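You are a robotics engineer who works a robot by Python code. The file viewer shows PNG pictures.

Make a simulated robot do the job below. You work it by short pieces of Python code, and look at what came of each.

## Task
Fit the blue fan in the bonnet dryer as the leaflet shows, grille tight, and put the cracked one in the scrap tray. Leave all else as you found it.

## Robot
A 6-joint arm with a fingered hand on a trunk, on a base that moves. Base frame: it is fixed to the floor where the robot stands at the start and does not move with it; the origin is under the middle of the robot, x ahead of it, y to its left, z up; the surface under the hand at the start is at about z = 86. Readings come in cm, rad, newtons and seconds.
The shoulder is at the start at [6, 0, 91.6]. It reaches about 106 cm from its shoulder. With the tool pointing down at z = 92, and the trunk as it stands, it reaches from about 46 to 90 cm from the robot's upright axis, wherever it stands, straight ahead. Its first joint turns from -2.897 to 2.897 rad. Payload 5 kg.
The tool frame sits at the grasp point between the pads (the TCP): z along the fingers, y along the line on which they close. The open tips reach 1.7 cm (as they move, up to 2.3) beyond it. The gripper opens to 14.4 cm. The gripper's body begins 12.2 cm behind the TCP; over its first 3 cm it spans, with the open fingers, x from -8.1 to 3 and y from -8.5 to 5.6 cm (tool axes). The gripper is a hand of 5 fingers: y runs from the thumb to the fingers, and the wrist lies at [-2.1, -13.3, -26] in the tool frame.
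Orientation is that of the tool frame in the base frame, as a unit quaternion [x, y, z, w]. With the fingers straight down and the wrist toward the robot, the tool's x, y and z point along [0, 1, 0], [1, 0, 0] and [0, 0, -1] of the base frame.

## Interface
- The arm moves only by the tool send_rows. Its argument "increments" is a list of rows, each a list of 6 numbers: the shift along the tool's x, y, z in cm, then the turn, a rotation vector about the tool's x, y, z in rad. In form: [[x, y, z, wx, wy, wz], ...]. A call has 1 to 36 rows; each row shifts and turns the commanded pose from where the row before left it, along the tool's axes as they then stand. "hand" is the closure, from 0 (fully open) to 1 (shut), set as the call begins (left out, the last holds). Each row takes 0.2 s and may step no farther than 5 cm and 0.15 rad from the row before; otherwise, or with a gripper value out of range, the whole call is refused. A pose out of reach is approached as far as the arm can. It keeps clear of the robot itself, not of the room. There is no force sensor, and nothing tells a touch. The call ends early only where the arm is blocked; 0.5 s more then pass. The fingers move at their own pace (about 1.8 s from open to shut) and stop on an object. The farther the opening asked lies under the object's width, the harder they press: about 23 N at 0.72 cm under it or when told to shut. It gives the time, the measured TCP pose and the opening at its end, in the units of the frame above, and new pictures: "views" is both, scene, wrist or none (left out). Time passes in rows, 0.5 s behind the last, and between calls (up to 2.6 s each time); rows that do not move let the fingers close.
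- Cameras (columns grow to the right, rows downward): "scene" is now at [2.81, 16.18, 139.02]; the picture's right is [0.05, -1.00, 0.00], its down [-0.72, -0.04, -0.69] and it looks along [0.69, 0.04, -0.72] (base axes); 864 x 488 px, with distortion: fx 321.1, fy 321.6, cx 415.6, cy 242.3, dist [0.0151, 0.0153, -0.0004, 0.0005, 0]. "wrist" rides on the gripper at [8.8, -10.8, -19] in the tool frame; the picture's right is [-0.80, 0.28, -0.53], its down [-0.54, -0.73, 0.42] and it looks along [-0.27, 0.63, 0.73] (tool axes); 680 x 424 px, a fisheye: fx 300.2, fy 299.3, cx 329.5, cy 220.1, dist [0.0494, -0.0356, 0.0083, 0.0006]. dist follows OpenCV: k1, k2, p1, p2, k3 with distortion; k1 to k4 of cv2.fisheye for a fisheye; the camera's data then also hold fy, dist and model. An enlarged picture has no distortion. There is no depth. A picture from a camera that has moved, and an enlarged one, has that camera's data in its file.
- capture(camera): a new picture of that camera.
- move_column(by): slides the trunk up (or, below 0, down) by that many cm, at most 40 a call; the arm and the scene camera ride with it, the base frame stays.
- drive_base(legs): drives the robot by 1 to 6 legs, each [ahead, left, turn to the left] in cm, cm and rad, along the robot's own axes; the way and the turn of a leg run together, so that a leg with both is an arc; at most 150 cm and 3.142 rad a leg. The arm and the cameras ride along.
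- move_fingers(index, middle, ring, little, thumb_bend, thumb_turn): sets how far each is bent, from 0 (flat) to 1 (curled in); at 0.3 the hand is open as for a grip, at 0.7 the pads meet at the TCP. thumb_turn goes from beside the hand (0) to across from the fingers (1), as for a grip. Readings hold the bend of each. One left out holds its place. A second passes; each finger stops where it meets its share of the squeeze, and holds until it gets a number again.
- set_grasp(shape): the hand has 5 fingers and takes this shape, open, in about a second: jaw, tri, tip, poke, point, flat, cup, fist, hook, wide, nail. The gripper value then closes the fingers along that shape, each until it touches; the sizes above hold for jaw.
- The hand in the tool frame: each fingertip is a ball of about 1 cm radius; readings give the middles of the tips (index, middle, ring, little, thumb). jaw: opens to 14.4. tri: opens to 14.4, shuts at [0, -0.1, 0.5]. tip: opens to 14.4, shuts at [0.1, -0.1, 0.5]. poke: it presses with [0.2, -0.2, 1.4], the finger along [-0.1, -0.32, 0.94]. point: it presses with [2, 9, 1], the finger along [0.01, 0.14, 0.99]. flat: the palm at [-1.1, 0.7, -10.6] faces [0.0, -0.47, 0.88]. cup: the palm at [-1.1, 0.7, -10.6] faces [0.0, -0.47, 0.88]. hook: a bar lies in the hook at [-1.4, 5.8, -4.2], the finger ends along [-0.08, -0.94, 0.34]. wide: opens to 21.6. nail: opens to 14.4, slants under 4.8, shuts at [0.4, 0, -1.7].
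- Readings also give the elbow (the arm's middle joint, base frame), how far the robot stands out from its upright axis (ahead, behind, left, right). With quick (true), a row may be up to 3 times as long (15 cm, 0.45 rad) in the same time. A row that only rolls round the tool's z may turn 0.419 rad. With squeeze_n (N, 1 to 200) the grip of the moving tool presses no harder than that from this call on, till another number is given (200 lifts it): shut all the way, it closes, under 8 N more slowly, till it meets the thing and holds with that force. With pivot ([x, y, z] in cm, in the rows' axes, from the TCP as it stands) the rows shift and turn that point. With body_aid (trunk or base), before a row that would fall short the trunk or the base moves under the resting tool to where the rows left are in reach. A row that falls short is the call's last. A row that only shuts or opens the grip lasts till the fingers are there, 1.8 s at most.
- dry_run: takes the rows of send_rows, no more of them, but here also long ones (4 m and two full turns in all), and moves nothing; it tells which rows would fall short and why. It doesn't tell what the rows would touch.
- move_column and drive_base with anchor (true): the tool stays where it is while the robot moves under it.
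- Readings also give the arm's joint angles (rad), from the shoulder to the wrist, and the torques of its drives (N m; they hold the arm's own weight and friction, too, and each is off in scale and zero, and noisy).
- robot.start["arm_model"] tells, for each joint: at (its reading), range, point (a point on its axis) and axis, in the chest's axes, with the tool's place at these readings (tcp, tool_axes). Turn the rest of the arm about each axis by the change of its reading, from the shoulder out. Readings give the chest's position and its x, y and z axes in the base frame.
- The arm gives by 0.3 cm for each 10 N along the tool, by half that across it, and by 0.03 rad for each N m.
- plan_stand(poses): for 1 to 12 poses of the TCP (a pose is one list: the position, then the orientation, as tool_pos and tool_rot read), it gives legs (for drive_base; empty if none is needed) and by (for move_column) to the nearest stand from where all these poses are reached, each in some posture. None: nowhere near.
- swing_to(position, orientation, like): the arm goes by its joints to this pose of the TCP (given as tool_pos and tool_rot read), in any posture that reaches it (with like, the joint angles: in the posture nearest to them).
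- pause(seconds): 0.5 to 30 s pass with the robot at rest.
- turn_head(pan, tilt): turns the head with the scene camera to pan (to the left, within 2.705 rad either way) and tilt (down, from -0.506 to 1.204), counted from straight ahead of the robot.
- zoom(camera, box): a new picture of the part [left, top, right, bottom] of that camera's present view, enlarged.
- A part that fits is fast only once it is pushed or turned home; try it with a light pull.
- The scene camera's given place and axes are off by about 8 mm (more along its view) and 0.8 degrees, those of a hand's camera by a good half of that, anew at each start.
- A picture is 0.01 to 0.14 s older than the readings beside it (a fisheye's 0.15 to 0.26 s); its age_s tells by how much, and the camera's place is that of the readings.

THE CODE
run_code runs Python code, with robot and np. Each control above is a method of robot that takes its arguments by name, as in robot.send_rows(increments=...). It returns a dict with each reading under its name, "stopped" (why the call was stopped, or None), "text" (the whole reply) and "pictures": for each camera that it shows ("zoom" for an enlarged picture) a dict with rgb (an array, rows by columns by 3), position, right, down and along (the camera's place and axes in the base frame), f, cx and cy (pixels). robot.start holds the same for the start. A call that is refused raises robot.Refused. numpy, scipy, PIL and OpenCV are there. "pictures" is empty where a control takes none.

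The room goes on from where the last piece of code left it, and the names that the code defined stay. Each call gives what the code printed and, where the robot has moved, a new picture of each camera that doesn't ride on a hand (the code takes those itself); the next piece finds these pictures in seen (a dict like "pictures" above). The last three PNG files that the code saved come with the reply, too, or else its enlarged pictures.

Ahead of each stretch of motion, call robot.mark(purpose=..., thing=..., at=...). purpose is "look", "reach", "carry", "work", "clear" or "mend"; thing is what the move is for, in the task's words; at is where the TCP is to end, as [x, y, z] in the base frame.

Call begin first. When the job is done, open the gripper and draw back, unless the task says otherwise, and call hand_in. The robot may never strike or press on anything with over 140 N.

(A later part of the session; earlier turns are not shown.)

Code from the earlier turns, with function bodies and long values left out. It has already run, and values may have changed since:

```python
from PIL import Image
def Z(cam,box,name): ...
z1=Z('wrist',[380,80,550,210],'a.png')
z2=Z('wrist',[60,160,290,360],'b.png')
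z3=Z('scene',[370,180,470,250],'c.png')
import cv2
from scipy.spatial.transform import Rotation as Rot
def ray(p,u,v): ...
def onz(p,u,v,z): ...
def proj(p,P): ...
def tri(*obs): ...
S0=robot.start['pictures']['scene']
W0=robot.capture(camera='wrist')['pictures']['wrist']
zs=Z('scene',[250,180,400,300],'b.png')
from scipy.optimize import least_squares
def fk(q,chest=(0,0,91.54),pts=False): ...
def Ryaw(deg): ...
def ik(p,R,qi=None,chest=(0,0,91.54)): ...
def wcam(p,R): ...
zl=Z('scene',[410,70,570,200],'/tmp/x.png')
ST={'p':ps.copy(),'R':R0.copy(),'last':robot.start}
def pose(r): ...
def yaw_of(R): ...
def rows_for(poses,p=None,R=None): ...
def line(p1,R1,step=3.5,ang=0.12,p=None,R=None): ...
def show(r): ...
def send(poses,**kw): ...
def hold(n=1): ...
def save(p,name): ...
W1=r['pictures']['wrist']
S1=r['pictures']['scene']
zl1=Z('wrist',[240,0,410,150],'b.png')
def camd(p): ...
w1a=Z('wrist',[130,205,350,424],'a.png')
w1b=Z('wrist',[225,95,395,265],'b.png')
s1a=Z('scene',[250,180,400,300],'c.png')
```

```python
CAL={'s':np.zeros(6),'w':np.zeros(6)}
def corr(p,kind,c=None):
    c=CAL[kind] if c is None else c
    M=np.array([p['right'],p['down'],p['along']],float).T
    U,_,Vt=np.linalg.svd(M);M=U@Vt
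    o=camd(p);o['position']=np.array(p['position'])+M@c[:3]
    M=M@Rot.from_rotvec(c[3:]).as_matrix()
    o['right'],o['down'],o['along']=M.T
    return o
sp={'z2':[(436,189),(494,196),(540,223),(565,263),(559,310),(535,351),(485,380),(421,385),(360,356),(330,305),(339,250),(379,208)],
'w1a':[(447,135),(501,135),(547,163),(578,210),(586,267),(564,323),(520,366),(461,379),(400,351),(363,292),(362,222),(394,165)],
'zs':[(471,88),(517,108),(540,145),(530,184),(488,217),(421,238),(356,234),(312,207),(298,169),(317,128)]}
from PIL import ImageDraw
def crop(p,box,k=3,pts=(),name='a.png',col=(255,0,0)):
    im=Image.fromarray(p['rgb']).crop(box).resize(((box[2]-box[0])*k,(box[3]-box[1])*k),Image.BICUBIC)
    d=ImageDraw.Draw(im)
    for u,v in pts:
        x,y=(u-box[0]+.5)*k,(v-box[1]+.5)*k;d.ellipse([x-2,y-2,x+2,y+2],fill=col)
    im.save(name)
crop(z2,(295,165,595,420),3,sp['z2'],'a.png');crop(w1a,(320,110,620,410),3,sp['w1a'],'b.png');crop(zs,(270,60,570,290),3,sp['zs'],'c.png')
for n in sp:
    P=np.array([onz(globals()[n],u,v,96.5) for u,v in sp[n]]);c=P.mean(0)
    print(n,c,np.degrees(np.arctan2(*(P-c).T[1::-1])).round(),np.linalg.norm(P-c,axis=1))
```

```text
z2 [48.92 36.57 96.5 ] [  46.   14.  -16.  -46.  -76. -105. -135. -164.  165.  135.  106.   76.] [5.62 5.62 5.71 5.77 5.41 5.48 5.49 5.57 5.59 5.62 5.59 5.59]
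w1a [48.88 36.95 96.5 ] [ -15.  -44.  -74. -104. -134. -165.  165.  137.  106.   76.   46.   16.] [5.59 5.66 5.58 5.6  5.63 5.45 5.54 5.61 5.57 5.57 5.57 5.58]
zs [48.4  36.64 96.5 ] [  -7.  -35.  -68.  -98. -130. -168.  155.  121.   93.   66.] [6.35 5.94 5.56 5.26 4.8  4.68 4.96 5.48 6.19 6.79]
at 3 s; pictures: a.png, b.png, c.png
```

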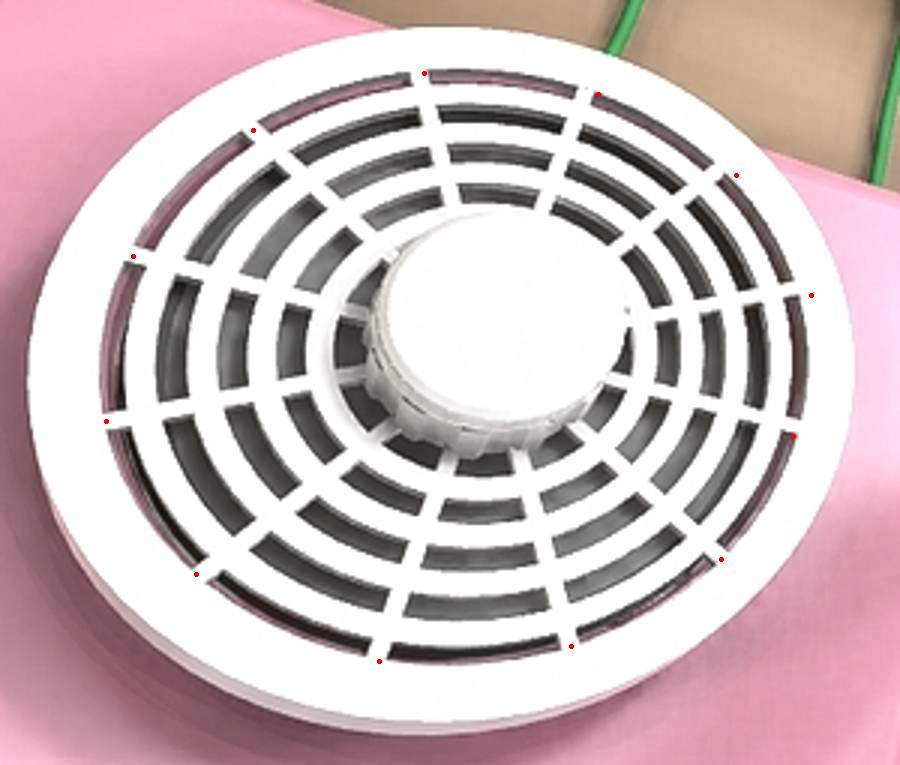

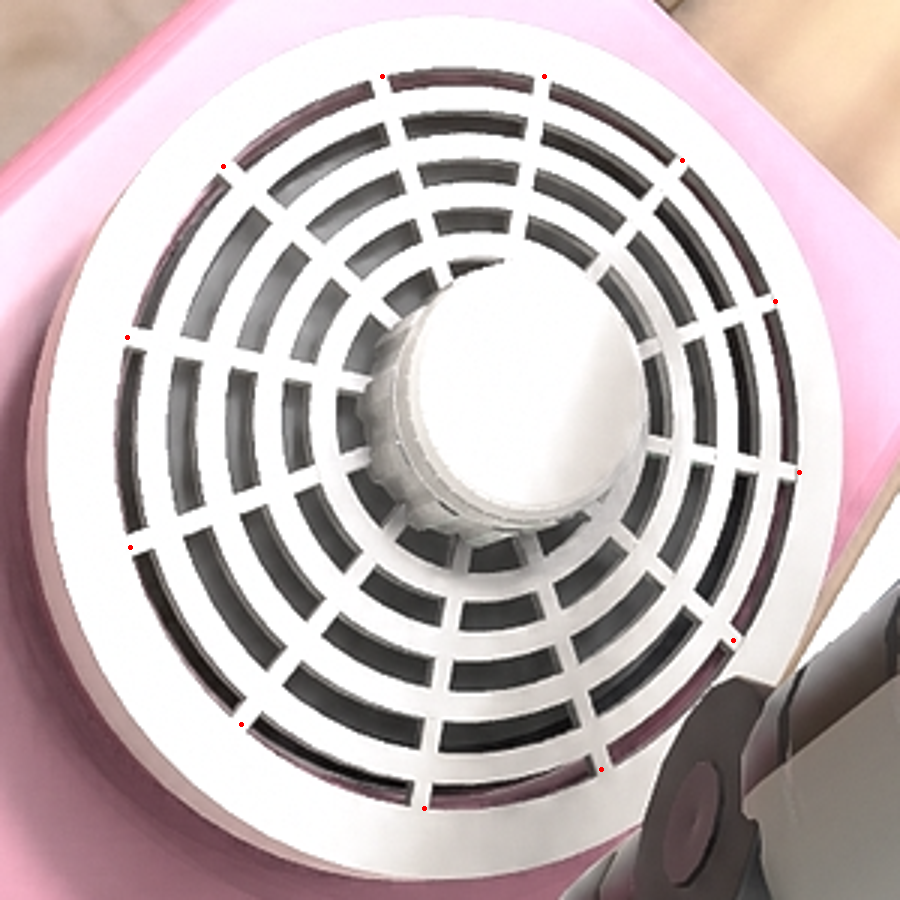

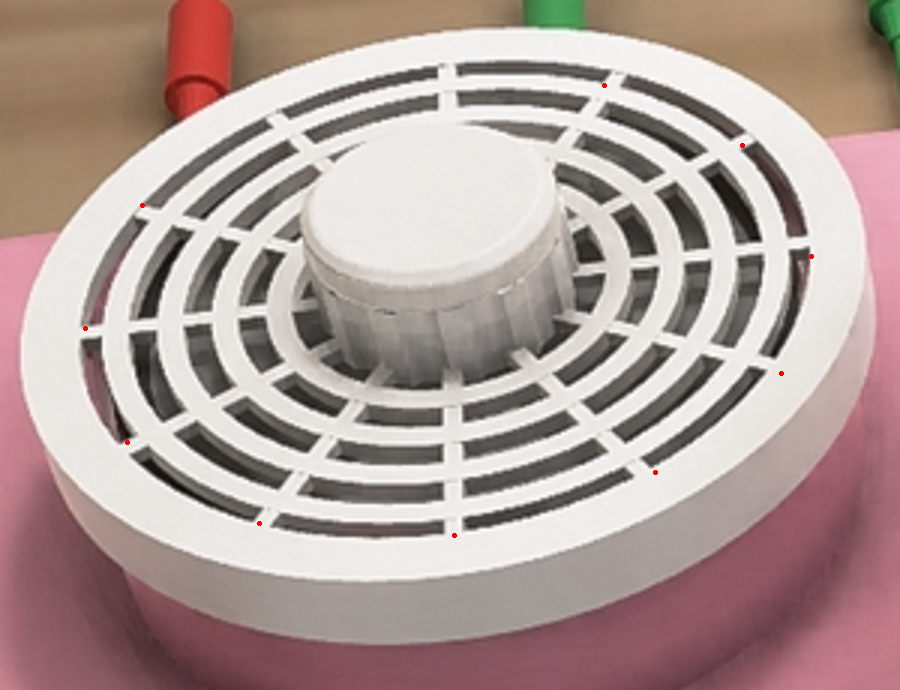

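```python
def unc(L,o,k=3): return [(o[0]+x/k-.5,o[1]+y/k-.5) for x,y in L]
sp={'z2':unc([(419,71),(590,87),(731,169),(803,285),(792,432),(719,555),(572,647),(381,661),(201,577),(102,422),(131,254),(252,128)],(295,165)),
'w1a':unc([(382,72),(543,79),(683,160),(777,302),(799,472),(735,640),(601,769),(423,808),(244,722),(133,548),(126,336),(226,168)],(320,110)),
'zs':unc([(447,64),(618,73),(750,137),(809,243),(772,369),(644,473),(454,535),(261,525),(129,447),(83,333),(141,207),(274,116)],(270,60))}
PICS={'z2':(z2,'w'),'w1a':(w1a,'w'),'w1b':(w1b,'w'),'W0':(W0,'w'),'W1':(W1,'w'),'zl1':(zl1,'w'),'z1':(z1,'w'),'zs':(zs,'s'),'z3':(z3,'s'),'zl':(zl,'s'),'S0':(S0,'s')}
OBS={}
for n in sp:
    P=np.array([onz(PICS[n][0],u,v,96.5) for u,v in sp[n]]);c=P.mean(0)
    a=np.degrees(np.arctan2(*(P-c).T[1::-1]))
    for k,uv in zip(np.round((a-15)/30).astype(int)%12,sp[n]): OBS.setdefault('sp%d'%k,[]).append((n,*uv))
OBS.update(bBL=[('z3',216,136),('w1b',72,390),('W0',284,218)],bBR=[('z3',588,116),('w1b',274,276)],bFL=[('z3',235,403),('w1b',284,628),('W0',264,291)],
 hub=[('z3',425,186),('w1b',302,411),('W0',319,263)],tBL=[('w1b',319,146),('zl',330,402)],tBR=[('w1b',457,63),('zl',550,381)],
 red2=[('w1a',4,95),('z2',443,60),('zs',338,55)],grn1=[('w1a',149,12),('z2',531,97)],lf=[('zl1',136,352),('zl',212,220)],nozz=[('z2',187,221),('w1a',192,495)])
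OBS.pop('nozz')
def ba(OBS,flat=()):
    names=list(OBS);X0=np.array([tri(*[(PICS[n][0],u,v) for n,u,v in OBS[k]])[0] for k in names])
    def res(x):
        cs={'s':x[:6],'w':x[6:12]};X=x[12:].reshape(-1,3);o=[]
        cc={n:corr(p,k,cs[k]) for n,(p,k) in PICS.items()}
        for k,P in zip(names,X):
            for n,u,v in OBS[k]: o+=list((proj(cc[n],P)-(u,v))/1.2)
        for grp in flat:
            z=np.array([X[names.index(k),2] for k in grp]);o+=list((z-z.mean())/0.03)
        o+=list(x[:3]/np.array([.5,.5,.8]))+list(x[3:6]/.009)+list(x[6:9]/np.array([.3,.3,.45]))+list(x[9:12]/.005)
        return np.array(o)
    s=least_squares(res,np.r_[np.zeros(12),X0.ravel()],loss='soft_l1')
    CAL['s'],CAL['w']=s.x[:6],s.x[6:12]
    sd=np.sqrt(np.diag(np.linalg.inv(s.jac.T@s.jac)))
    print('rms',np.sqrt(np.mean(s.fun**2)),'s',s.x[:3],np.degrees(s.x[3:6]),'w',s.x[6:9],np.degrees(s.x[9:12]),'sd',sd[12:15])
    return dict(zip(names,s.x[12:].reshape(-1,3)))
X=ba(OBS,[['sp%d'%k for k in range(12)],['bBL','bBR','bFL'],['tBL','tBR']])
for k,v in X.items():
    if k[:2]!='sp':print(k,v)
G=np.array([X['sp%d'%k] for k in range(12)]);gc=G.mean(0);print(gc,np.linalg.norm(G-gc,axis=1))
cs=corr(zs,'s')
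for z in(98.5,98.8,99.1,99.4): print(z,onz(cs,414,126,z),onz(corr(z2,'w'),463,268,z),onz(corr(w1a,'w'),497,237,z))
print('knob dia',np.linalg.norm(onz(cs,371,143,98.3)-onz(cs,459,132,98.3)))
```

```text
rms 0.772636261883148 s [0.16 0.06 0.61] [-0.15 -0.06 -1.32] w [-0.25 -0.17 -0.44] [-0.16  0.11 -0.04] sd [0.1  0.15 0.49]
bBL [67.02 26.6  87.05]
bBR [69.47 13.04 87.05]
bFL [53.51 24.19 87.06]
hub [61.6  18.67 89.75]
tBL [74.54  7.87 89.74]
tBR [78.58 -7.71 89.72]
red2 [67.55 49.23 86.93]
grn1 [69.44 42.28 87.08]
lf [82.27 16.97 98.83]
[48.96 37.01 96.02] [5.73 5.74 5.69 5.69 5.74 5.7  5.69 5.71 5.7  5.7  5.74 5.79]
98.5 [48.23 36.6  98.5 ] [48.68 37.   98.5 ] [49.05 37.31 98.5 ]
98.8 [47.89 36.45 98.8 ] [48.56 36.97 98.8 ] [49.06 37.45 98.8 ]
99.1 [47.56 36.29 99.1 ] [48.44 36.94 99.1 ] [49.08 37.59 99.1 ]
99.4 [47.22 36.14 99.4 ] [48.32 36.92 99.4 ] [49.1  37.73 99.4 ]
knob dia 3.991506504732085
at 3 s; pictures: none, as the robot has not moved
```

```python
def projN(p,P):
    d=np.asarray(P,float)-p['position'];c=np.stack([d@p['right'],d@p['down'],d@p['along']],-1)
    f=p['f'];fy=p.get('fy',f);x=c[...,0]/c[...,2];y=c[...,1]/c[...,2]
    if 'dist' in p:
        k=p['dist'];r2=x*x+y*y
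        if p.get('model')=='radial':
            s=1+k[0]*r2+k[1]*r2**2+k[4]*r2**3
            x,y=x*s+2*k[2]*x*y+k[3]*(r2+2*x*x),y*s+k[2]*(r2+2*y*y)+2*k[3]*x*y
        else:
            r=np.sqrt(r2)+1e-12;t=np.arctan(r);td=t*(1+k[0]*t**2+k[1]*t**4+k[2]*t**6+k[3]*t**8);x,y=x*td/r,y*td/r
    return np.stack([f*x+p['cx'],fy*y+p['cy']],-1)
def ortho(p,kind,z,xr,yr,s=8,grid=5,name=None,circ=()):
    c=corr(p,kind)
    xs=np.arange(xr[1],xr[0],-1/s);ys=np.arange(yr[1],yr[0],-1/s)
    XX,YY=np.meshgrid(xs,ys,indexing='ij')
    uv=projN(c,np.stack([XX,YY,np.full_like(XX,z)],-1)).astype(np.float32)
    im=Image.fromarray(cv2.remap(p['rgb'],uv[...,0],uv[...,1],cv2.INTER_CUBIC));d=ImageDraw.Draw(im)
    if grid:
        for x in np.arange(np.ceil(xr[0]/grid)*grid,xr[1],grid):
            d.text((0,(xr[1]-x)*s),'%g'%x,fill=(255,255,0))
            for y in np.arange(np.ceil(yr[0]/grid)*grid,yr[1],grid):
                a,b=(yr[1]-y)*s,(xr[1]-x)*s;d.line([a-2,b,a+2,b],fill=(0,255,255));d.line([a,b-2,a,b+2],fill=(0,255,255))
        for y in np.arange(np.ceil(yr[0]/grid)*grid,yr[1],grid): d.text(((yr[1]-y)*s,0),'%g'%y,fill=(255,255,0))
    for x,y,rr in circ:
        a,b=(yr[1]-y)*s,(xr[1]-x)*s;d.ellipse([a-rr*s,b-rr*s,a+rr*s,b+rr*s],outline=(0,255,0))
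    if name: im.save(name)
    return im
ortho(S0,'s',86,(25,100),(-45,80),8,5,'a.png');ortho(S1,'s',86,(25,100),(-60,65),8,5,'b.png');ortho(W0,'w',86,(25,100),(-45,80),8,5,'c.png')
```

```text
at 3 s; pictures: a.png, b.png, c.png
```

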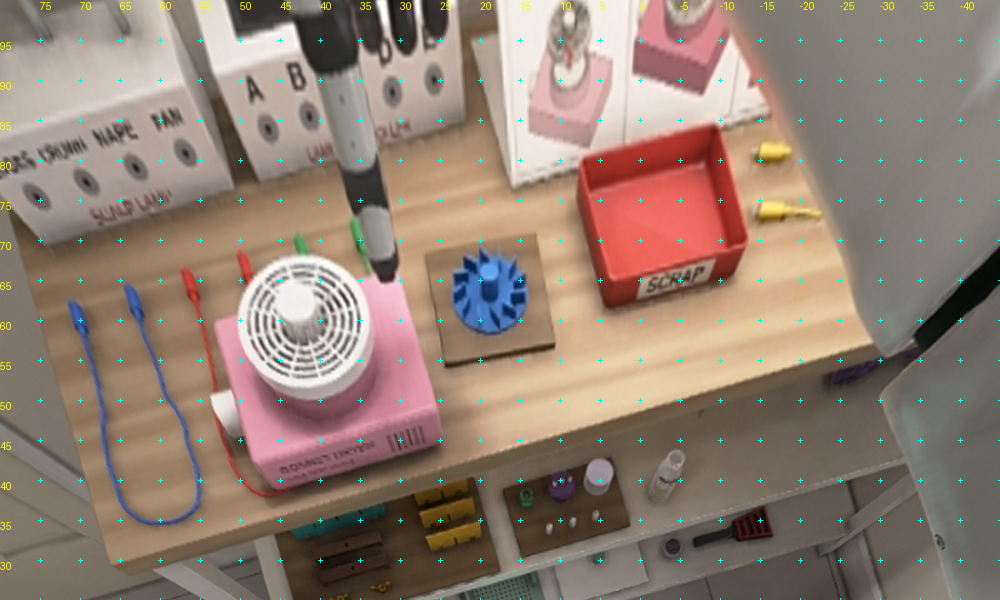

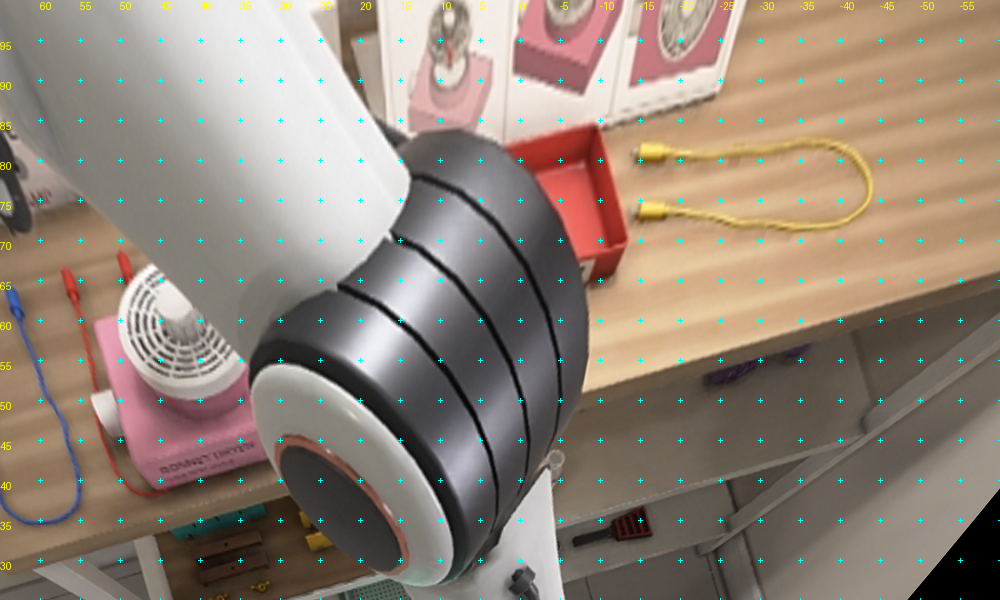

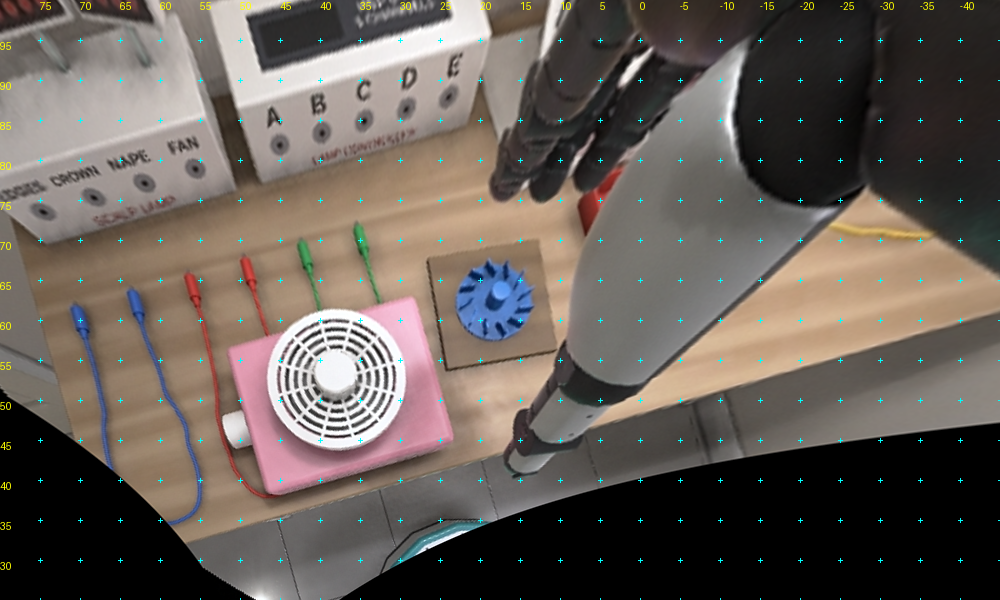

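```python
GC=np.array([48.96,37.02])
robot.mark(purpose='reach',thing='grille',at=[48.96,37.02,98.2])
r=robot.set_grasp(shape='tri');show(r)
Rg=Ryaw(-60)
off=np.array([-0.3,0,0])
pg=np.r_[GC,101.5]-Rg@off
r=send(line(pg,Rg,step=1.4),hand=0.52,views='both')
W2=r['pictures']['wrist'];save(W2,'a.png')
w2a=Z('wrist',[220,160,420,380],'b.png')
```

```text
t 3.9 stop None pos [ 48.54  36.54 108.19] yaw -59.9 z-axis [-0.003, -0.003, -1.0] w 14.21 cmd-meas [ 0.06  0.16 -0.19]
 tips [[1.19, 8.13, 0.5], [-1.3, 8.22, 0.64], [-3.62, -1.08, -7.24], [-5.26, -1.33, -8.09], [0.02, -8.31, 0.31]] bend [0.31, 0.3, 0.92, 0.93, 0.31, 0.97]
 q [-0.944, 0.438, 0.0, 0.925, -1.738, 2.635, 0.689] tau [-2.21, -28.99, -0.85, -16.46, -2.54, -2.03, 0.23] chest [0.07, 0.23, 91.6]
t 5.3 stop None pos [ 48.98  36.98 101.49] yaw -59.9 z-axis [-0.001, -0.002, -1.0] w 7.05 cmd-meas [0.24 0.19 0.01]
 tips [[1.26, 4.42, 0.67], [-1.28, 4.57, 0.58], [-3.61, -0.99, -7.9], [-5.11, -1.24, -8.76], [-0.09, -4.66, 0.5]] bend [0.51, 0.5, 0.95, 0.96, 0.5, 1.0]
 q [-0.942, 0.408, 0.0, 1.134, -1.473, 2.335, 1.026] tau [-2.6, -28.25, -0.78, -17.73, -2.5, -1.39, 0.23] chest [0.07, 0.23, 91.6]
at 5 s; pictures: scene, a.png, b.png
```

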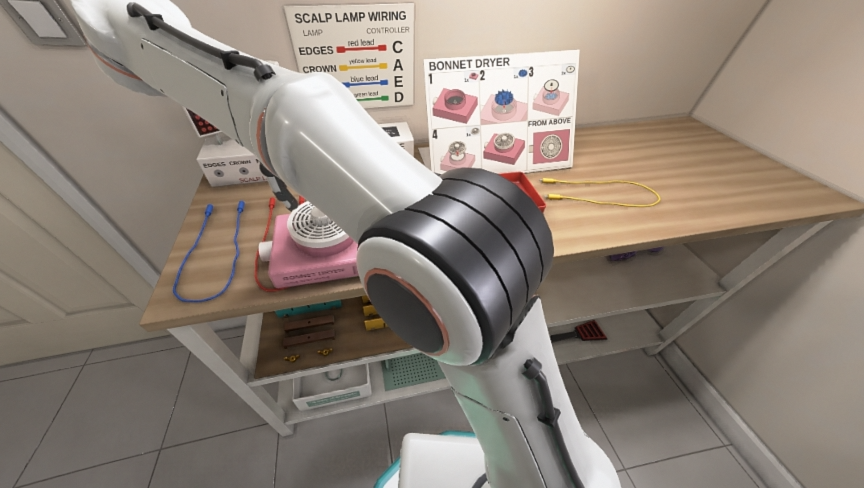

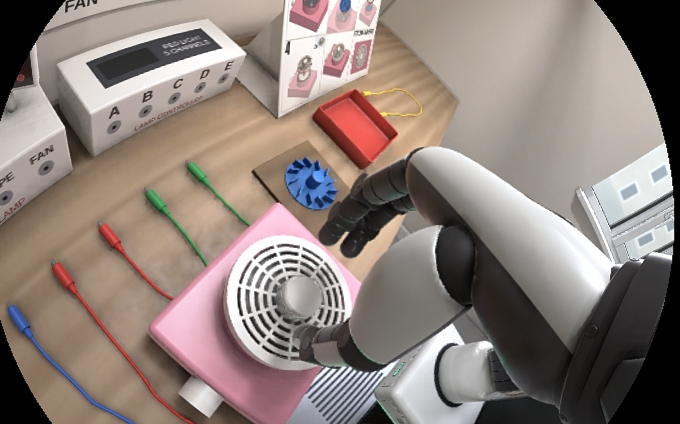

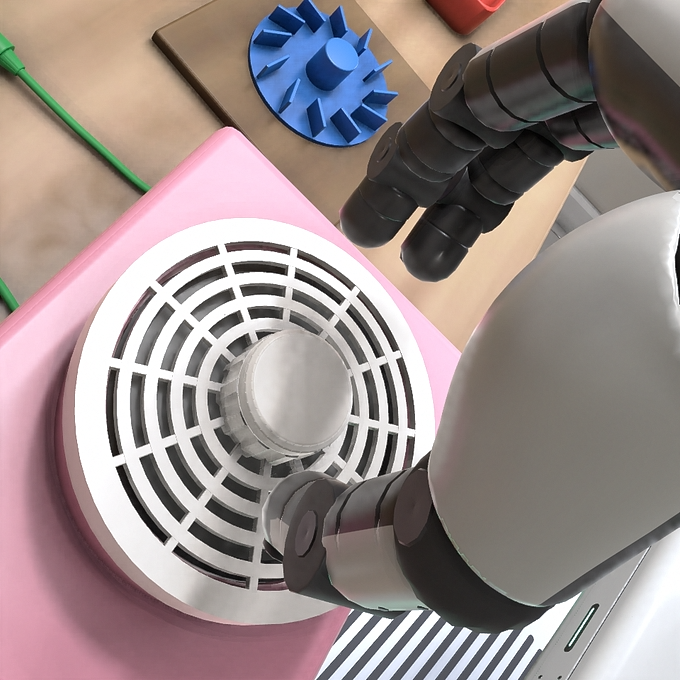

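```python
p,R=pose(ST['last'])
c=corr(w2a,'w')
tips=[p+R@np.array(t) for t in ST['last']['fingertips']]
def overlay(pic,kind,pts=(),balls=(),rings=(),name='a.png',k=1,box=None):
    c=corr(pic,kind);im=Image.fromarray(pic['rgb'])
    if box is None: box=(0,0,*im.size)
    im=im.crop(box).resize(((box[2]-box[0])*k,(box[3]-box[1])*k),Image.BICUBIC);d=ImageDraw.Draw(im)
    def T(P): return (projN(c,P)-box[:2]+.5)*k
    for P in pts:
        x,y=T(P);d.ellipse([x-1.5,y-1.5,x+1.5,y+1.5],fill=(255,0,0))
    a=np.linspace(0,2*np.pi,73)
    for P,rr in balls:
        v=P-c['position'];v/=np.linalg.norm(v);e1=np.cross(v,[0,0,1.]);e1/=np.linalg.norm(e1);e2=np.cross(v,e1)
        d.line([tuple(x) for x in T(P+rr*(np.outer(np.cos(a),e1)+np.outer(np.sin(a),e2)))],fill=(0,255,0))
    for P,rr in rings:
        for x,y in T(np.array(P)+rr*np.stack([np.cos(a),np.sin(a),0*a],-1)): d.ellipse([x-1,y-1,x+1,y+1],fill=(255,0,255))
    im.save(name)
overlay(w2a,'w',G,[(tips[i],1) for i in(0,1,4)],[([*GC,98.1],1.9),([*GC,96.02],6.7)],'a.png',2,(40,160,480,640))
```

```text
at 5 s; pictures: a.png
```

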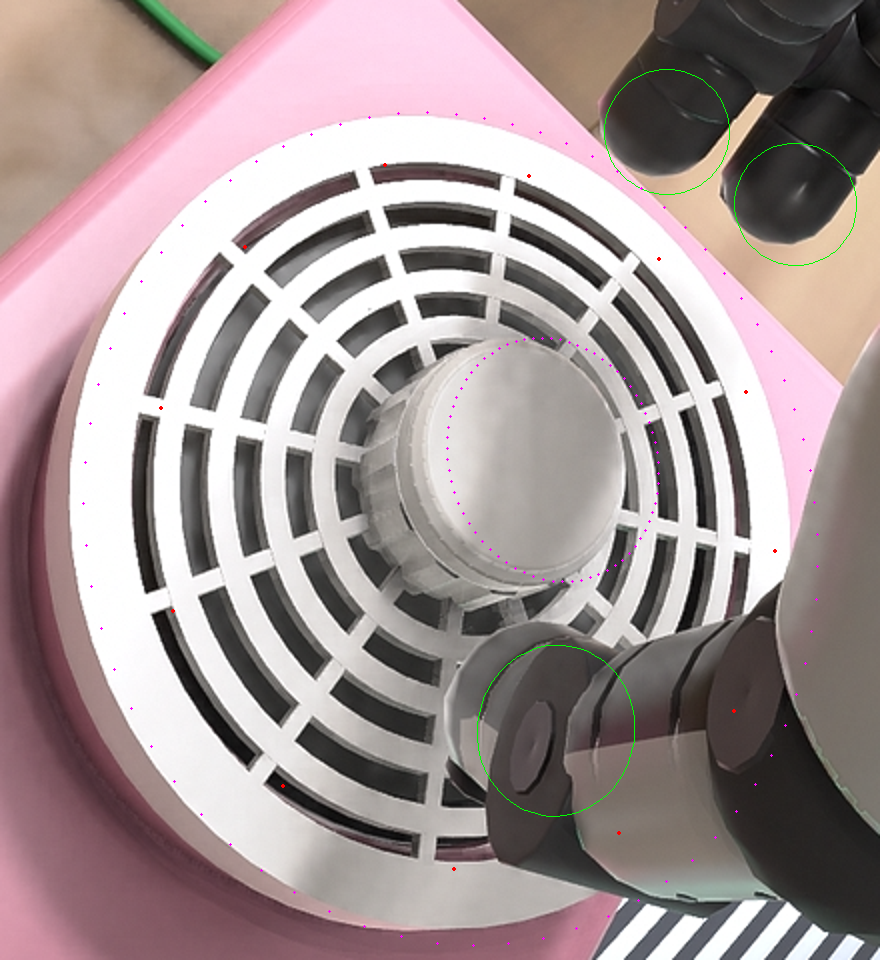

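```python
rr=robot.zoom(camera='wrist',box=[220,160,420,380]);w2b=rr['pictures']['zoom']
print(rr.keys(),rr['text'])
print(camd(w2a));print(camd(w2b))
a=cv2.cvtColor(w2a['rgb'],cv2.COLOR_RGB2GRAY).astype(np.float32);b=cv2.cvtColor(w2b['rgb'],cv2.COLOR_RGB2GRAY).astype(np.float32)
print(cv2.phaseCorrelate(a[250:600,80:260],b[250:600,80:260]))
cw=wcam(p,R);print(cw['position'],w2b['position'],np.degrees(np.cross(cw['along'],w2b['along'])))
overlay(w2b,'w',G,[(tips[i],1) for i in(0,1,4)],[([*GC,98.1],1.9),([*GC,96.02],6.7)],'a.png',2,(40,160,480,640))
print(ST['last']['text'])
```

```text
dict_keys(['stopped', 'text', '2.75 times; it has an f, cx and cy of its own', 'pictures']) 2.75 times; it has an f, cx and cy of its own
{'position': array([ 51.31,  50.78, 120.54]), 'right': array([-0.54, -0.64,  0.54]), 'down': array([-0.83,  0.35, -0.42]), 'along': array([ 0.08, -0.68, -0.73]), 'f': 826.3, 'cx': 371.9, 'cy': 174.5, 'age_s': 0.257}
{'position': array([ 51.31,  50.78, 120.54]), 'right': array([-0.54, -0.64,  0.54]), 'down': array([-0.83,  0.35, -0.42]), 'along': array([ 0.08, -0.68, -0.73]), 'f': 826.3, 'cx': 371.9, 'cy': 174.5, 'age_s': 0.257}
((0.009828788181124537, 0.021706945661264854), 0.9870389415599682)
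[ 51.2   50.78 120.55] [ 51.31  50.78 120.54] [-0.01 -0.12  0.11]
clock: 5.3
tool_pos: [48.98, 36.98, 101.49]
tool_rot: [0.966, 0.26, -0.001, 0.001]
width: 7.05
shape: tri
bend: [0.51, 0.5, 0.95, 0.96, 0.5, 1.0]
fingertips: [[1.26, 4.42, 0.67], [-1.28, 4.57, 0.58], [-3.61, -0.99, -7.9], [-5.11, -1.24, -8.76], [-0.09, -4.66, 0.5]]
joint angles: [-0.942, 0.408, 0.0, 1.134, -1.473, 2.335, 1.026]
joint torques: [-2.6, -28.25, -0.78, -17.73, -2.5, -1.39, 0.23]
elbow: [16.43, 14.17, 122.55]
joints allow a turn about the tool's z of: [0.175, -3.665]
trunk travel left (down, up): [-32.5, 26.5]
robot x, y, heading: [-0.3, -0.03, 0.0]
stands out: [55.2, 31.9, 53.8, 31.9]
chest position: [0.07, 0.23, 91.6]
chest axes: [[1.0, 0.0, -0.0006], [0.0, 1.0, -0.0016], [0.0006, 0.0016, 1.0]]
head pan, tilt: [0.054, 0.803]
at 5 s; pictures: a.png
```

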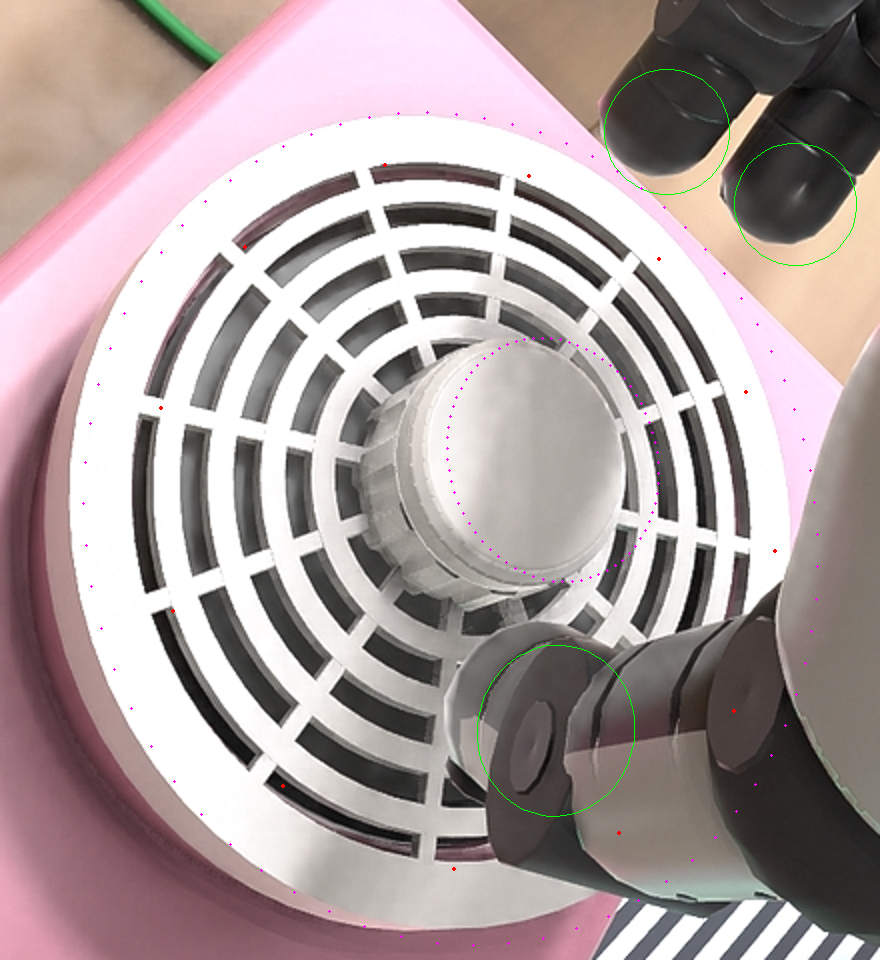

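```python
PICS['w2a']=(w2a,'w')
pts=unc([(362,171),(509,176),(635,256),(722,386),(750,545),(426,858),(254,779),(147,602),(139,403),(225,246)],(40,160),2)
uvG=projN(corr(w2a,'w'),G)
for uv in pts:
    k=np.argmin(np.linalg.norm(uvG-uv,axis=1));OBS['sp%d'%k].append(('w2a',*uv))
OBS['bBL'].append(('w2a',155,35));OBS['hub'].append(('w2a',342,53))
KNOWN=[('w2a',tips[0],unc([(657,122)],(40,160),2)[0],5),('w2a',tips[1],unc([(778,188)],(40,160),2)[0],5),('w2a',tips[4],unc([(530,705)],(40,160),2)[0],8)]
def ba(OBS,flat=(),KNOWN=(),zs_=()):
    names=list(OBS);X0=np.array([tri(*[(corr(*PICS[n]),u,v) for n,u,v in OBS[k]])[0] for k in names])
    key={n:(k,)+tuple(np.round(p['position'],2)) for n,(p,k) in PICS.items()};keys=sorted(set(key.values()));nk=len(keys)
    def res(x):
        cs={'s':x[:6],'w':x[6:12]};N=x[12:12+6*nk].reshape(-1,6);X=x[12+6*nk:].reshape(-1,3);o=[]
        cc={n:corr(p,k,cs[k]+N[keys.index(key[n])]) for n,(p,k) in PICS.items()}
        for k,P in zip(names,X):
            for n,u,v in OBS[k]: o+=list((projN(cc[n],P)-(u,v))/1.2)
        for n,P,uv,sg in KNOWN: o+=list((projN(corr(PICS[n][0],'w',cs['w']),P)-uv)/sg)
        for grp in flat:
            z=np.array([X[names.index(k),2] for k in grp]);o+=list((z-z.mean())/0.03)
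        for k,z,sg in zs_: o.append((X[names.index(k),2]-z)/sg)
        o+=list(x[:3]/np.array([.5,.5,.8]))+list(x[3:6]/.012)+list(x[6:9]/np.array([.3,.3,.45]))+list(x[9:12]/.006)
        o+=list((N/np.array([.06]*3+[.002]*3)).ravel())
        return np.array(o)
    s=least_squares(res,np.r_[CAL['s'],CAL['w'],np.zeros(6*nk),X0.ravel()],loss='soft_l1',f_scale=1.5)
    CAL['s'],CAL['w']=s.x[:6],s.x[6:12]
    sd=np.sqrt(np.diag(np.linalg.inv(s.jac.T@s.jac)))
    print('rms',np.sqrt(np.mean(s.fun**2)),'s',s.x[:3],np.degrees(s.x[3:6]),'w',s.x[6:9],np.degrees(s.x[9:12]),'sd',sd[12+6*nk:][:3])
    for k,n in zip(keys,s.x[12:12+6*nk].reshape(-1,6)): print(k[0],np.array(k[1:]),n[:3],np.degrees(n[3:]))
    return dict(zip(names,s.x[12+6*nk:].reshape(-1,3)))
FL=[['sp%d'%k for k in range(12)],['bBL','bBR','bFL'],['tBL','tBR']]
for KN in((),KNOWN):
    X=ba(OBS,FL,KN)
    G=np.array([X['sp%d'%k] for k in range(12)]);gc=G.mean(0);print(gc,np.linalg.norm(G-gc,axis=1).mean(),X['bBL'],X['hub'],X['red2'])
overlay(w2b,'w',G,[(tips[i],1) for i in(0,1,4)],[(gc+[0,0,2.1],1.9),(gc,6.7)],'a.png',2,(40,160,480,640))
```

```text
rms 0.7630800137940459 s [ 0.41  0.47 -0.32] [-0.33  0.01 -1.21] w [-0.27 -0.07 -0.72] [-0.28  0.12 -0.02] sd [0.14 0.17 0.47]
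s [  2.81  16.18 139.02] [ 0.01  0.01 -0.  ] [-0.01  0.   -0.02]
w [ 36.98  33.83 128.32] [-0.01  0.01  0.01] [-0.01 -0.01 -0.12]
w [ 50.66  50.44 127.12] [-0.11 -0.05  0.07] [-0.06 -0.07  0.13]
w [ 51.31  50.78 120.54] [ 0.11  0.03 -0.11] [ 0.04  0.11 -0.01]
[48.89 37.05 95.35] 5.831930066572531 [67.29 26.39 86.13] [61.69 18.3  88.93] [67.96 49.52 85.96]
rms 0.7611427126967953 s [ 0.49  0.38 -0.58] [-0.3  -0.02 -1.26] w [-0.06 -0.1  -0.94] [-0.25  0.1  -0.05] sd [0.11 0.15 0.25]
s [  2.81  16.18 139.02] [ 0.01  0.   -0.  ] [-0.01 -0.   -0.02]
w [ 36.98  33.83 128.32] [-0.02  0.01 -0.  ] [-0.01 -0.05 -0.12]
w [ 50.66  50.44 127.12] [-0.11 -0.06  0.08] [-0.05 -0.07  0.13]
w [ 51.31  50.78 120.54] [ 0.11  0.03 -0.09] [ 0.06  0.11 -0.01]
[48.82 37.02 95.6 ] 5.837986229221465 [67.25 26.37 86.38] [61.66 18.27 89.18] [67.89 49.52 86.2 ]
at 5 s; pictures: a.png
```

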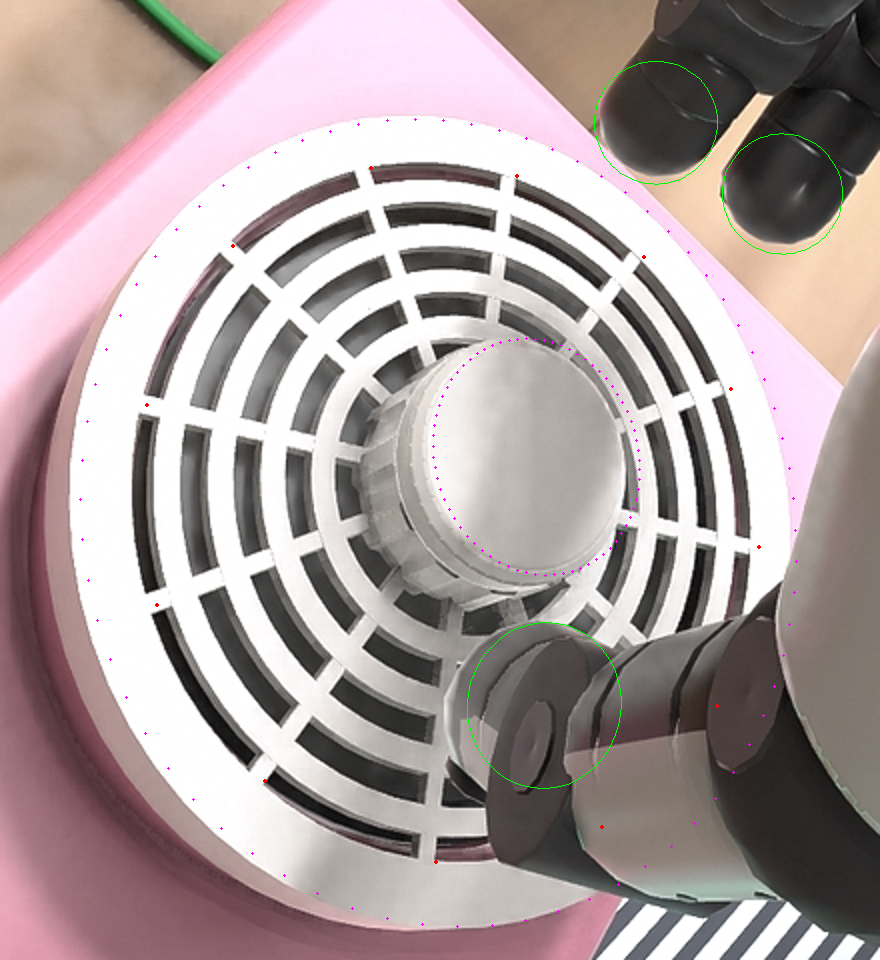

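```python
ST['p']=ST['p']-np.array([0.15,0.18,-0.05])
GC=np.array([48.85,37.03])
robot.mark(purpose='reach',thing='grille',at=[*GC,97.6])
r=send(line([*GC,97.6],Rg,step=1.4))
r=send(hold(1),hand=1.0,views='wrist')
save(r['pictures']['wrist'],'a.png')
w3a=Z('wrist',[220,160,420,380],'b.png')
```

```text
t 6.3 stop None pos [48.84 37.18 97.61] yaw -59.8 z-axis [-0.001, -0.002, -1.0] w 6.85 cmd-meas [ 0.01 -0.15 -0.01]
 tips [[1.21, 4.34, 0.45], [-1.33, 4.43, 0.52], [-3.5, -0.95, -7.9], [-5.13, -1.17, -8.8], [-0.06, -4.44, 0.38]] bend [0.51, 0.51, 0.95, 0.96, 0.5, 1.0]
 q [-0.946, 0.396, 0.0, 1.244, -1.368, 2.196, 1.178] tau [-2.67, -26.36, -0.74, -16.37, -1.97, -0.96, 0.21] chest [0.05, 0.22, 91.61]
t 7.0 stop None pos [48.84 37.23 97.63] yaw -59.8 z-axis [-0.002, -0.001, -1.0] w 5.81 cmd-meas [ 0.01 -0.2  -0.03]
 tips [[1.2, 3.79, 0.55], [-1.29, 3.62, 0.48], [-3.5, -0.95, -7.9], [-5.13, -1.17, -8.8], [-0.05, -4.19, 0.33]] bend [0.55, 0.56, 0.95, 0.96, 0.53, 1.0]
 q [-0.946, 0.396, 0.0, 1.244, -1.367, 2.194, 1.18] tau [-1.88, -26.62, -0.92, -15.84, -2.23, -0.82, 0.17] chest [0.05, 0.22, 91.6]
at 7 s; pictures: scene, a.png, b.png
```

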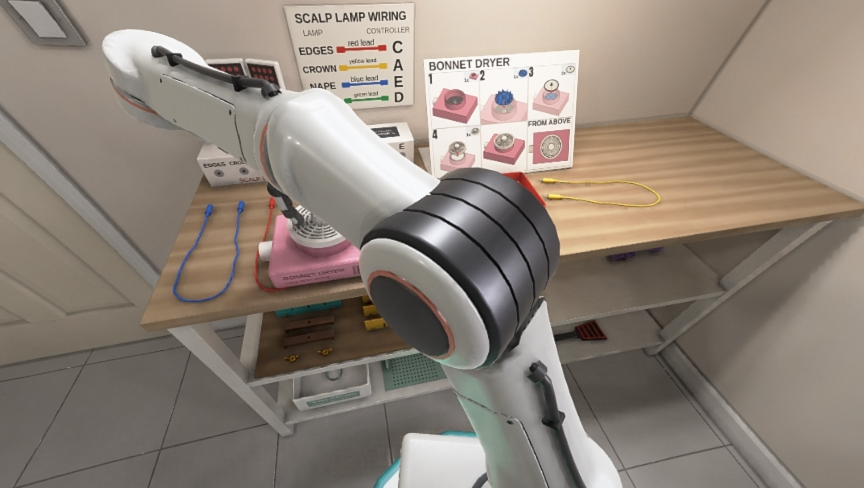

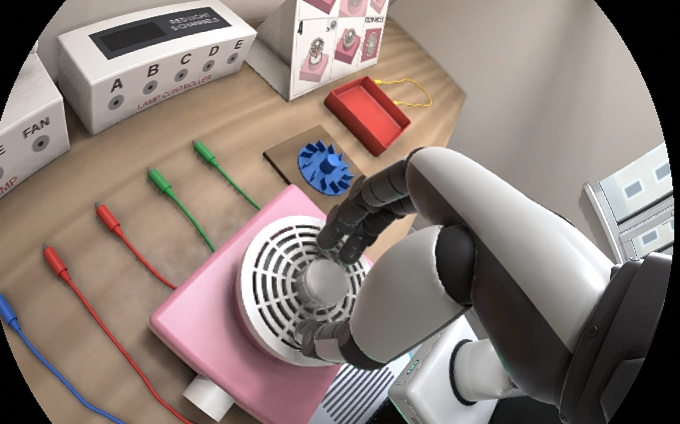

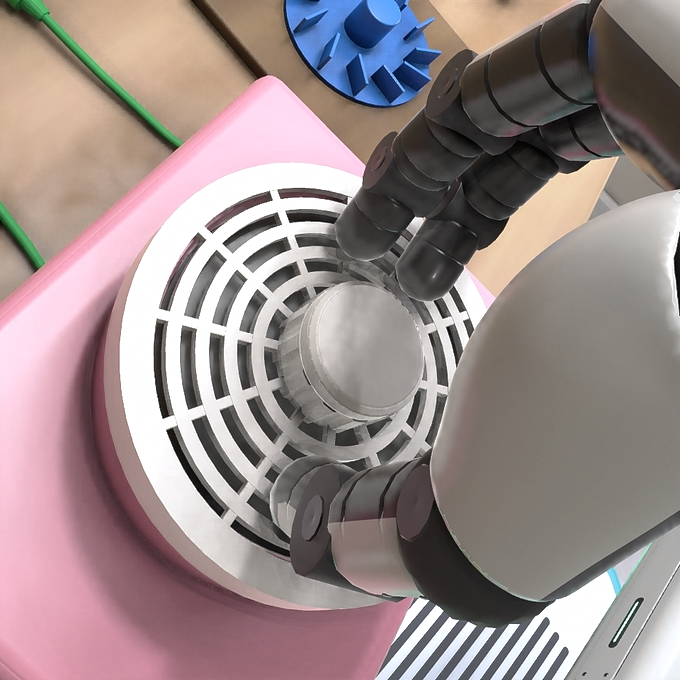

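```python
def rows_for(poses,p=None,R=None):
    p=ST['p'].copy() if p is None else p;R=ST['R'].copy() if R is None else R
    rows=[]
    for P,Q in poses:
        row=np.r_[R.T@(np.array(P)-p),Rot.from_matrix(R.T@Q).as_rotvec()];row[np.abs(row)<1e-9]=0
        rows.append(row.tolist());p=np.array(P,float);R=Q
    return rows
r=send(hold(3),views='wrist')
save(r['pictures']['wrist'],'a.png')
w3a=Z('wrist',[220,160,420,380],'b.png')
```

```text
t 8.2 stop None pos [48.73 37.19 97.73] yaw -59.9 z-axis [-0.003, 0.005, -1.0] w 3.35 cmd-meas [ 0.12 -0.16 -0.13]
 tips [[1.23, 2.92, 0.63], [-1.16, 2.84, 0.55], [-3.5, -0.95, -7.9], [-5.13, -1.17, -8.8], [0.06, -3.2, 0.51]] bend [0.59, 0.6, 0.95, 0.96, 0.61, 1.0]
 q [-0.944, 0.394, 0.0, 1.243, -1.361, 2.194, 1.18] tau [-0.85, -25.37, -0.8, -15.38, -2.53, -0.88, 0.14] chest [0.04, 0.22, 91.6]
at 8 s; pictures: scene, a.png, b.png
```

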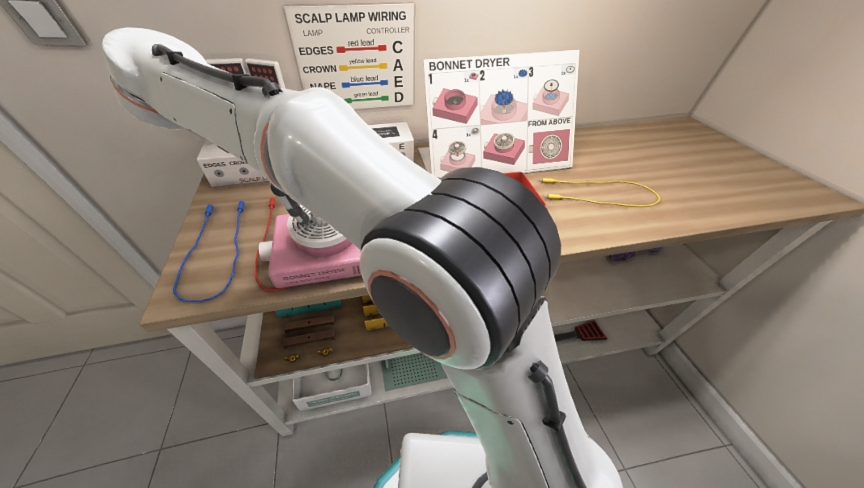

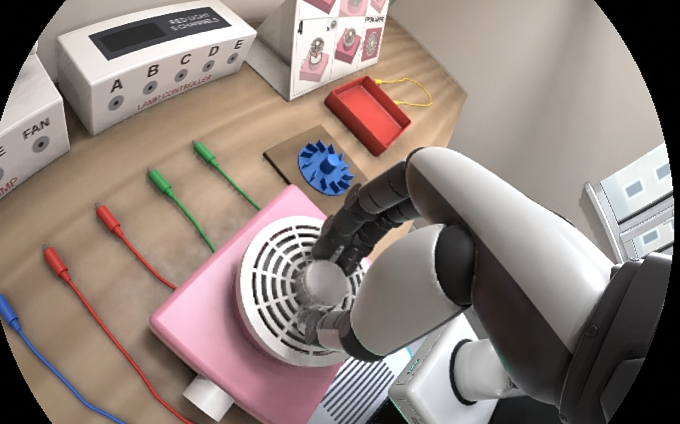

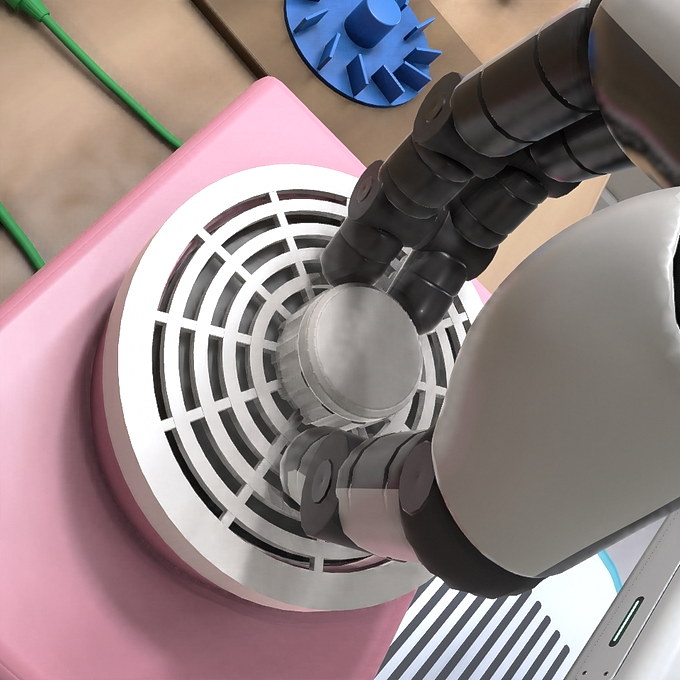

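```python
def turn(a1,dz=0,rate=7.0,c=None):
    a0=yaw_of(ST['R']);n=int(np.ceil(abs(a1-a0)/rate));p0=ST['p'].copy()
    return [(p0+[0,0,dz*k/n],Ryaw(a0+(a1-a0)*k/n)) for k in range(1,n+1)]
robot.mark(purpose='work',thing='grille',at=[*GC,97.7])
r=send(turn(-15,0.05,5.0),views='wrist')
save(r['pictures']['wrist'],'a.png')
w4a=Z('wrist',[220,160,420,380],'b.png')
```

```text
t 10.4 stop None pos [48.74 37.24 97.69] yaw -14.8 z-axis [-0.004, -0.005, -1.0] w 2.94 cmd-meas [ 0.11 -0.21 -0.04]
 tips [[1.34, 2.54, 0.43], [-1.31, 2.69, 0.54], [-3.62, -0.77, -9.27], [-5.28, -0.79, -10.01], [-0.31, -2.52, 0.3]] bend [0.61, 0.61, 1.0, 1.0, 0.62, 1.0]
 q [-0.92, 0.098, 0.0, 1.632, -1.045, 1.438, 0.93] tau [-0.6, -21.9, -0.88, -18.11, -2.94, -1.32, 0.15] chest [0.04, 0.22, 91.59]
at 10 s; pictures: scene, a.png, b.png
```

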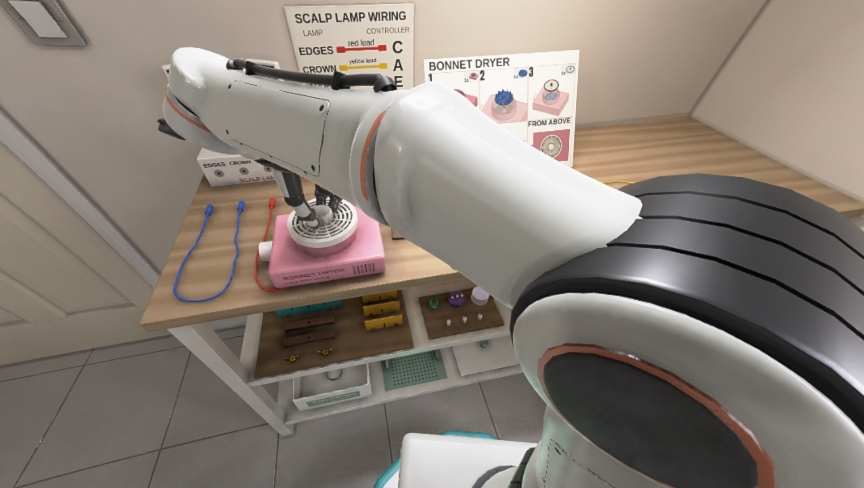

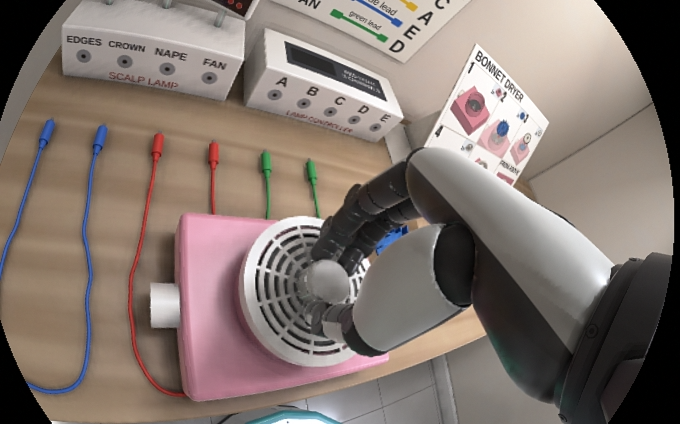

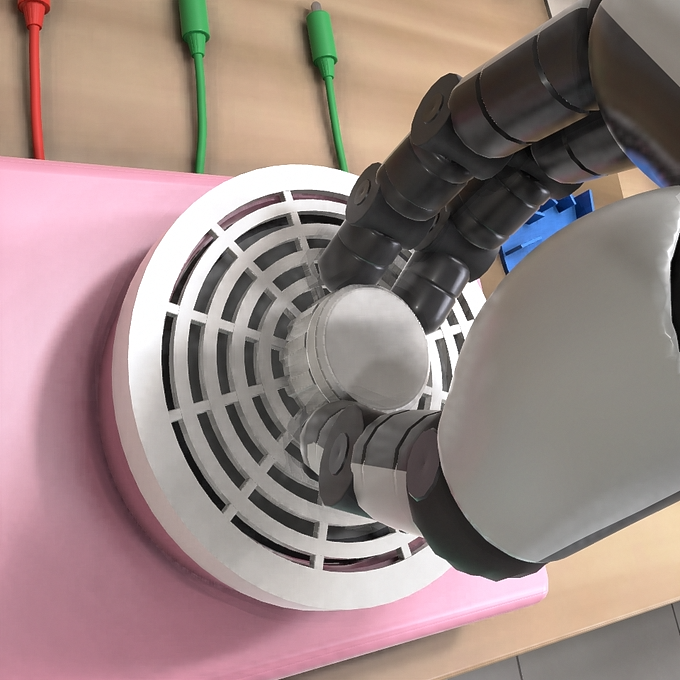

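```python
s4=Z('scene',[280,185,370,260],'a.png')
overlay(s4,'s',[],[],[(gc,6.75),(gc-[0,0,1.3],6.75)],'a.png')
overlay(zs,'s',[],[],[(gc,6.75),(gc-[0,0,1.3],6.75)],'b.png',2,(230,40,620,330))
print(robot.dry_run(increments=rows_for(turn(125,0.2,6.0)))['text'])
```

```text
every row is in reach
fingertips at the last pose, as now bent (base frame): [[46.4, 38.4, 97.4], [48.4, 40.1, 97.4], [52.2, 38.6, 107.2], [53.7, 39.5, 107.9], [50.5, 35.2, 97.5]]
at 10 s; pictures: scene, a.png, b.png
```

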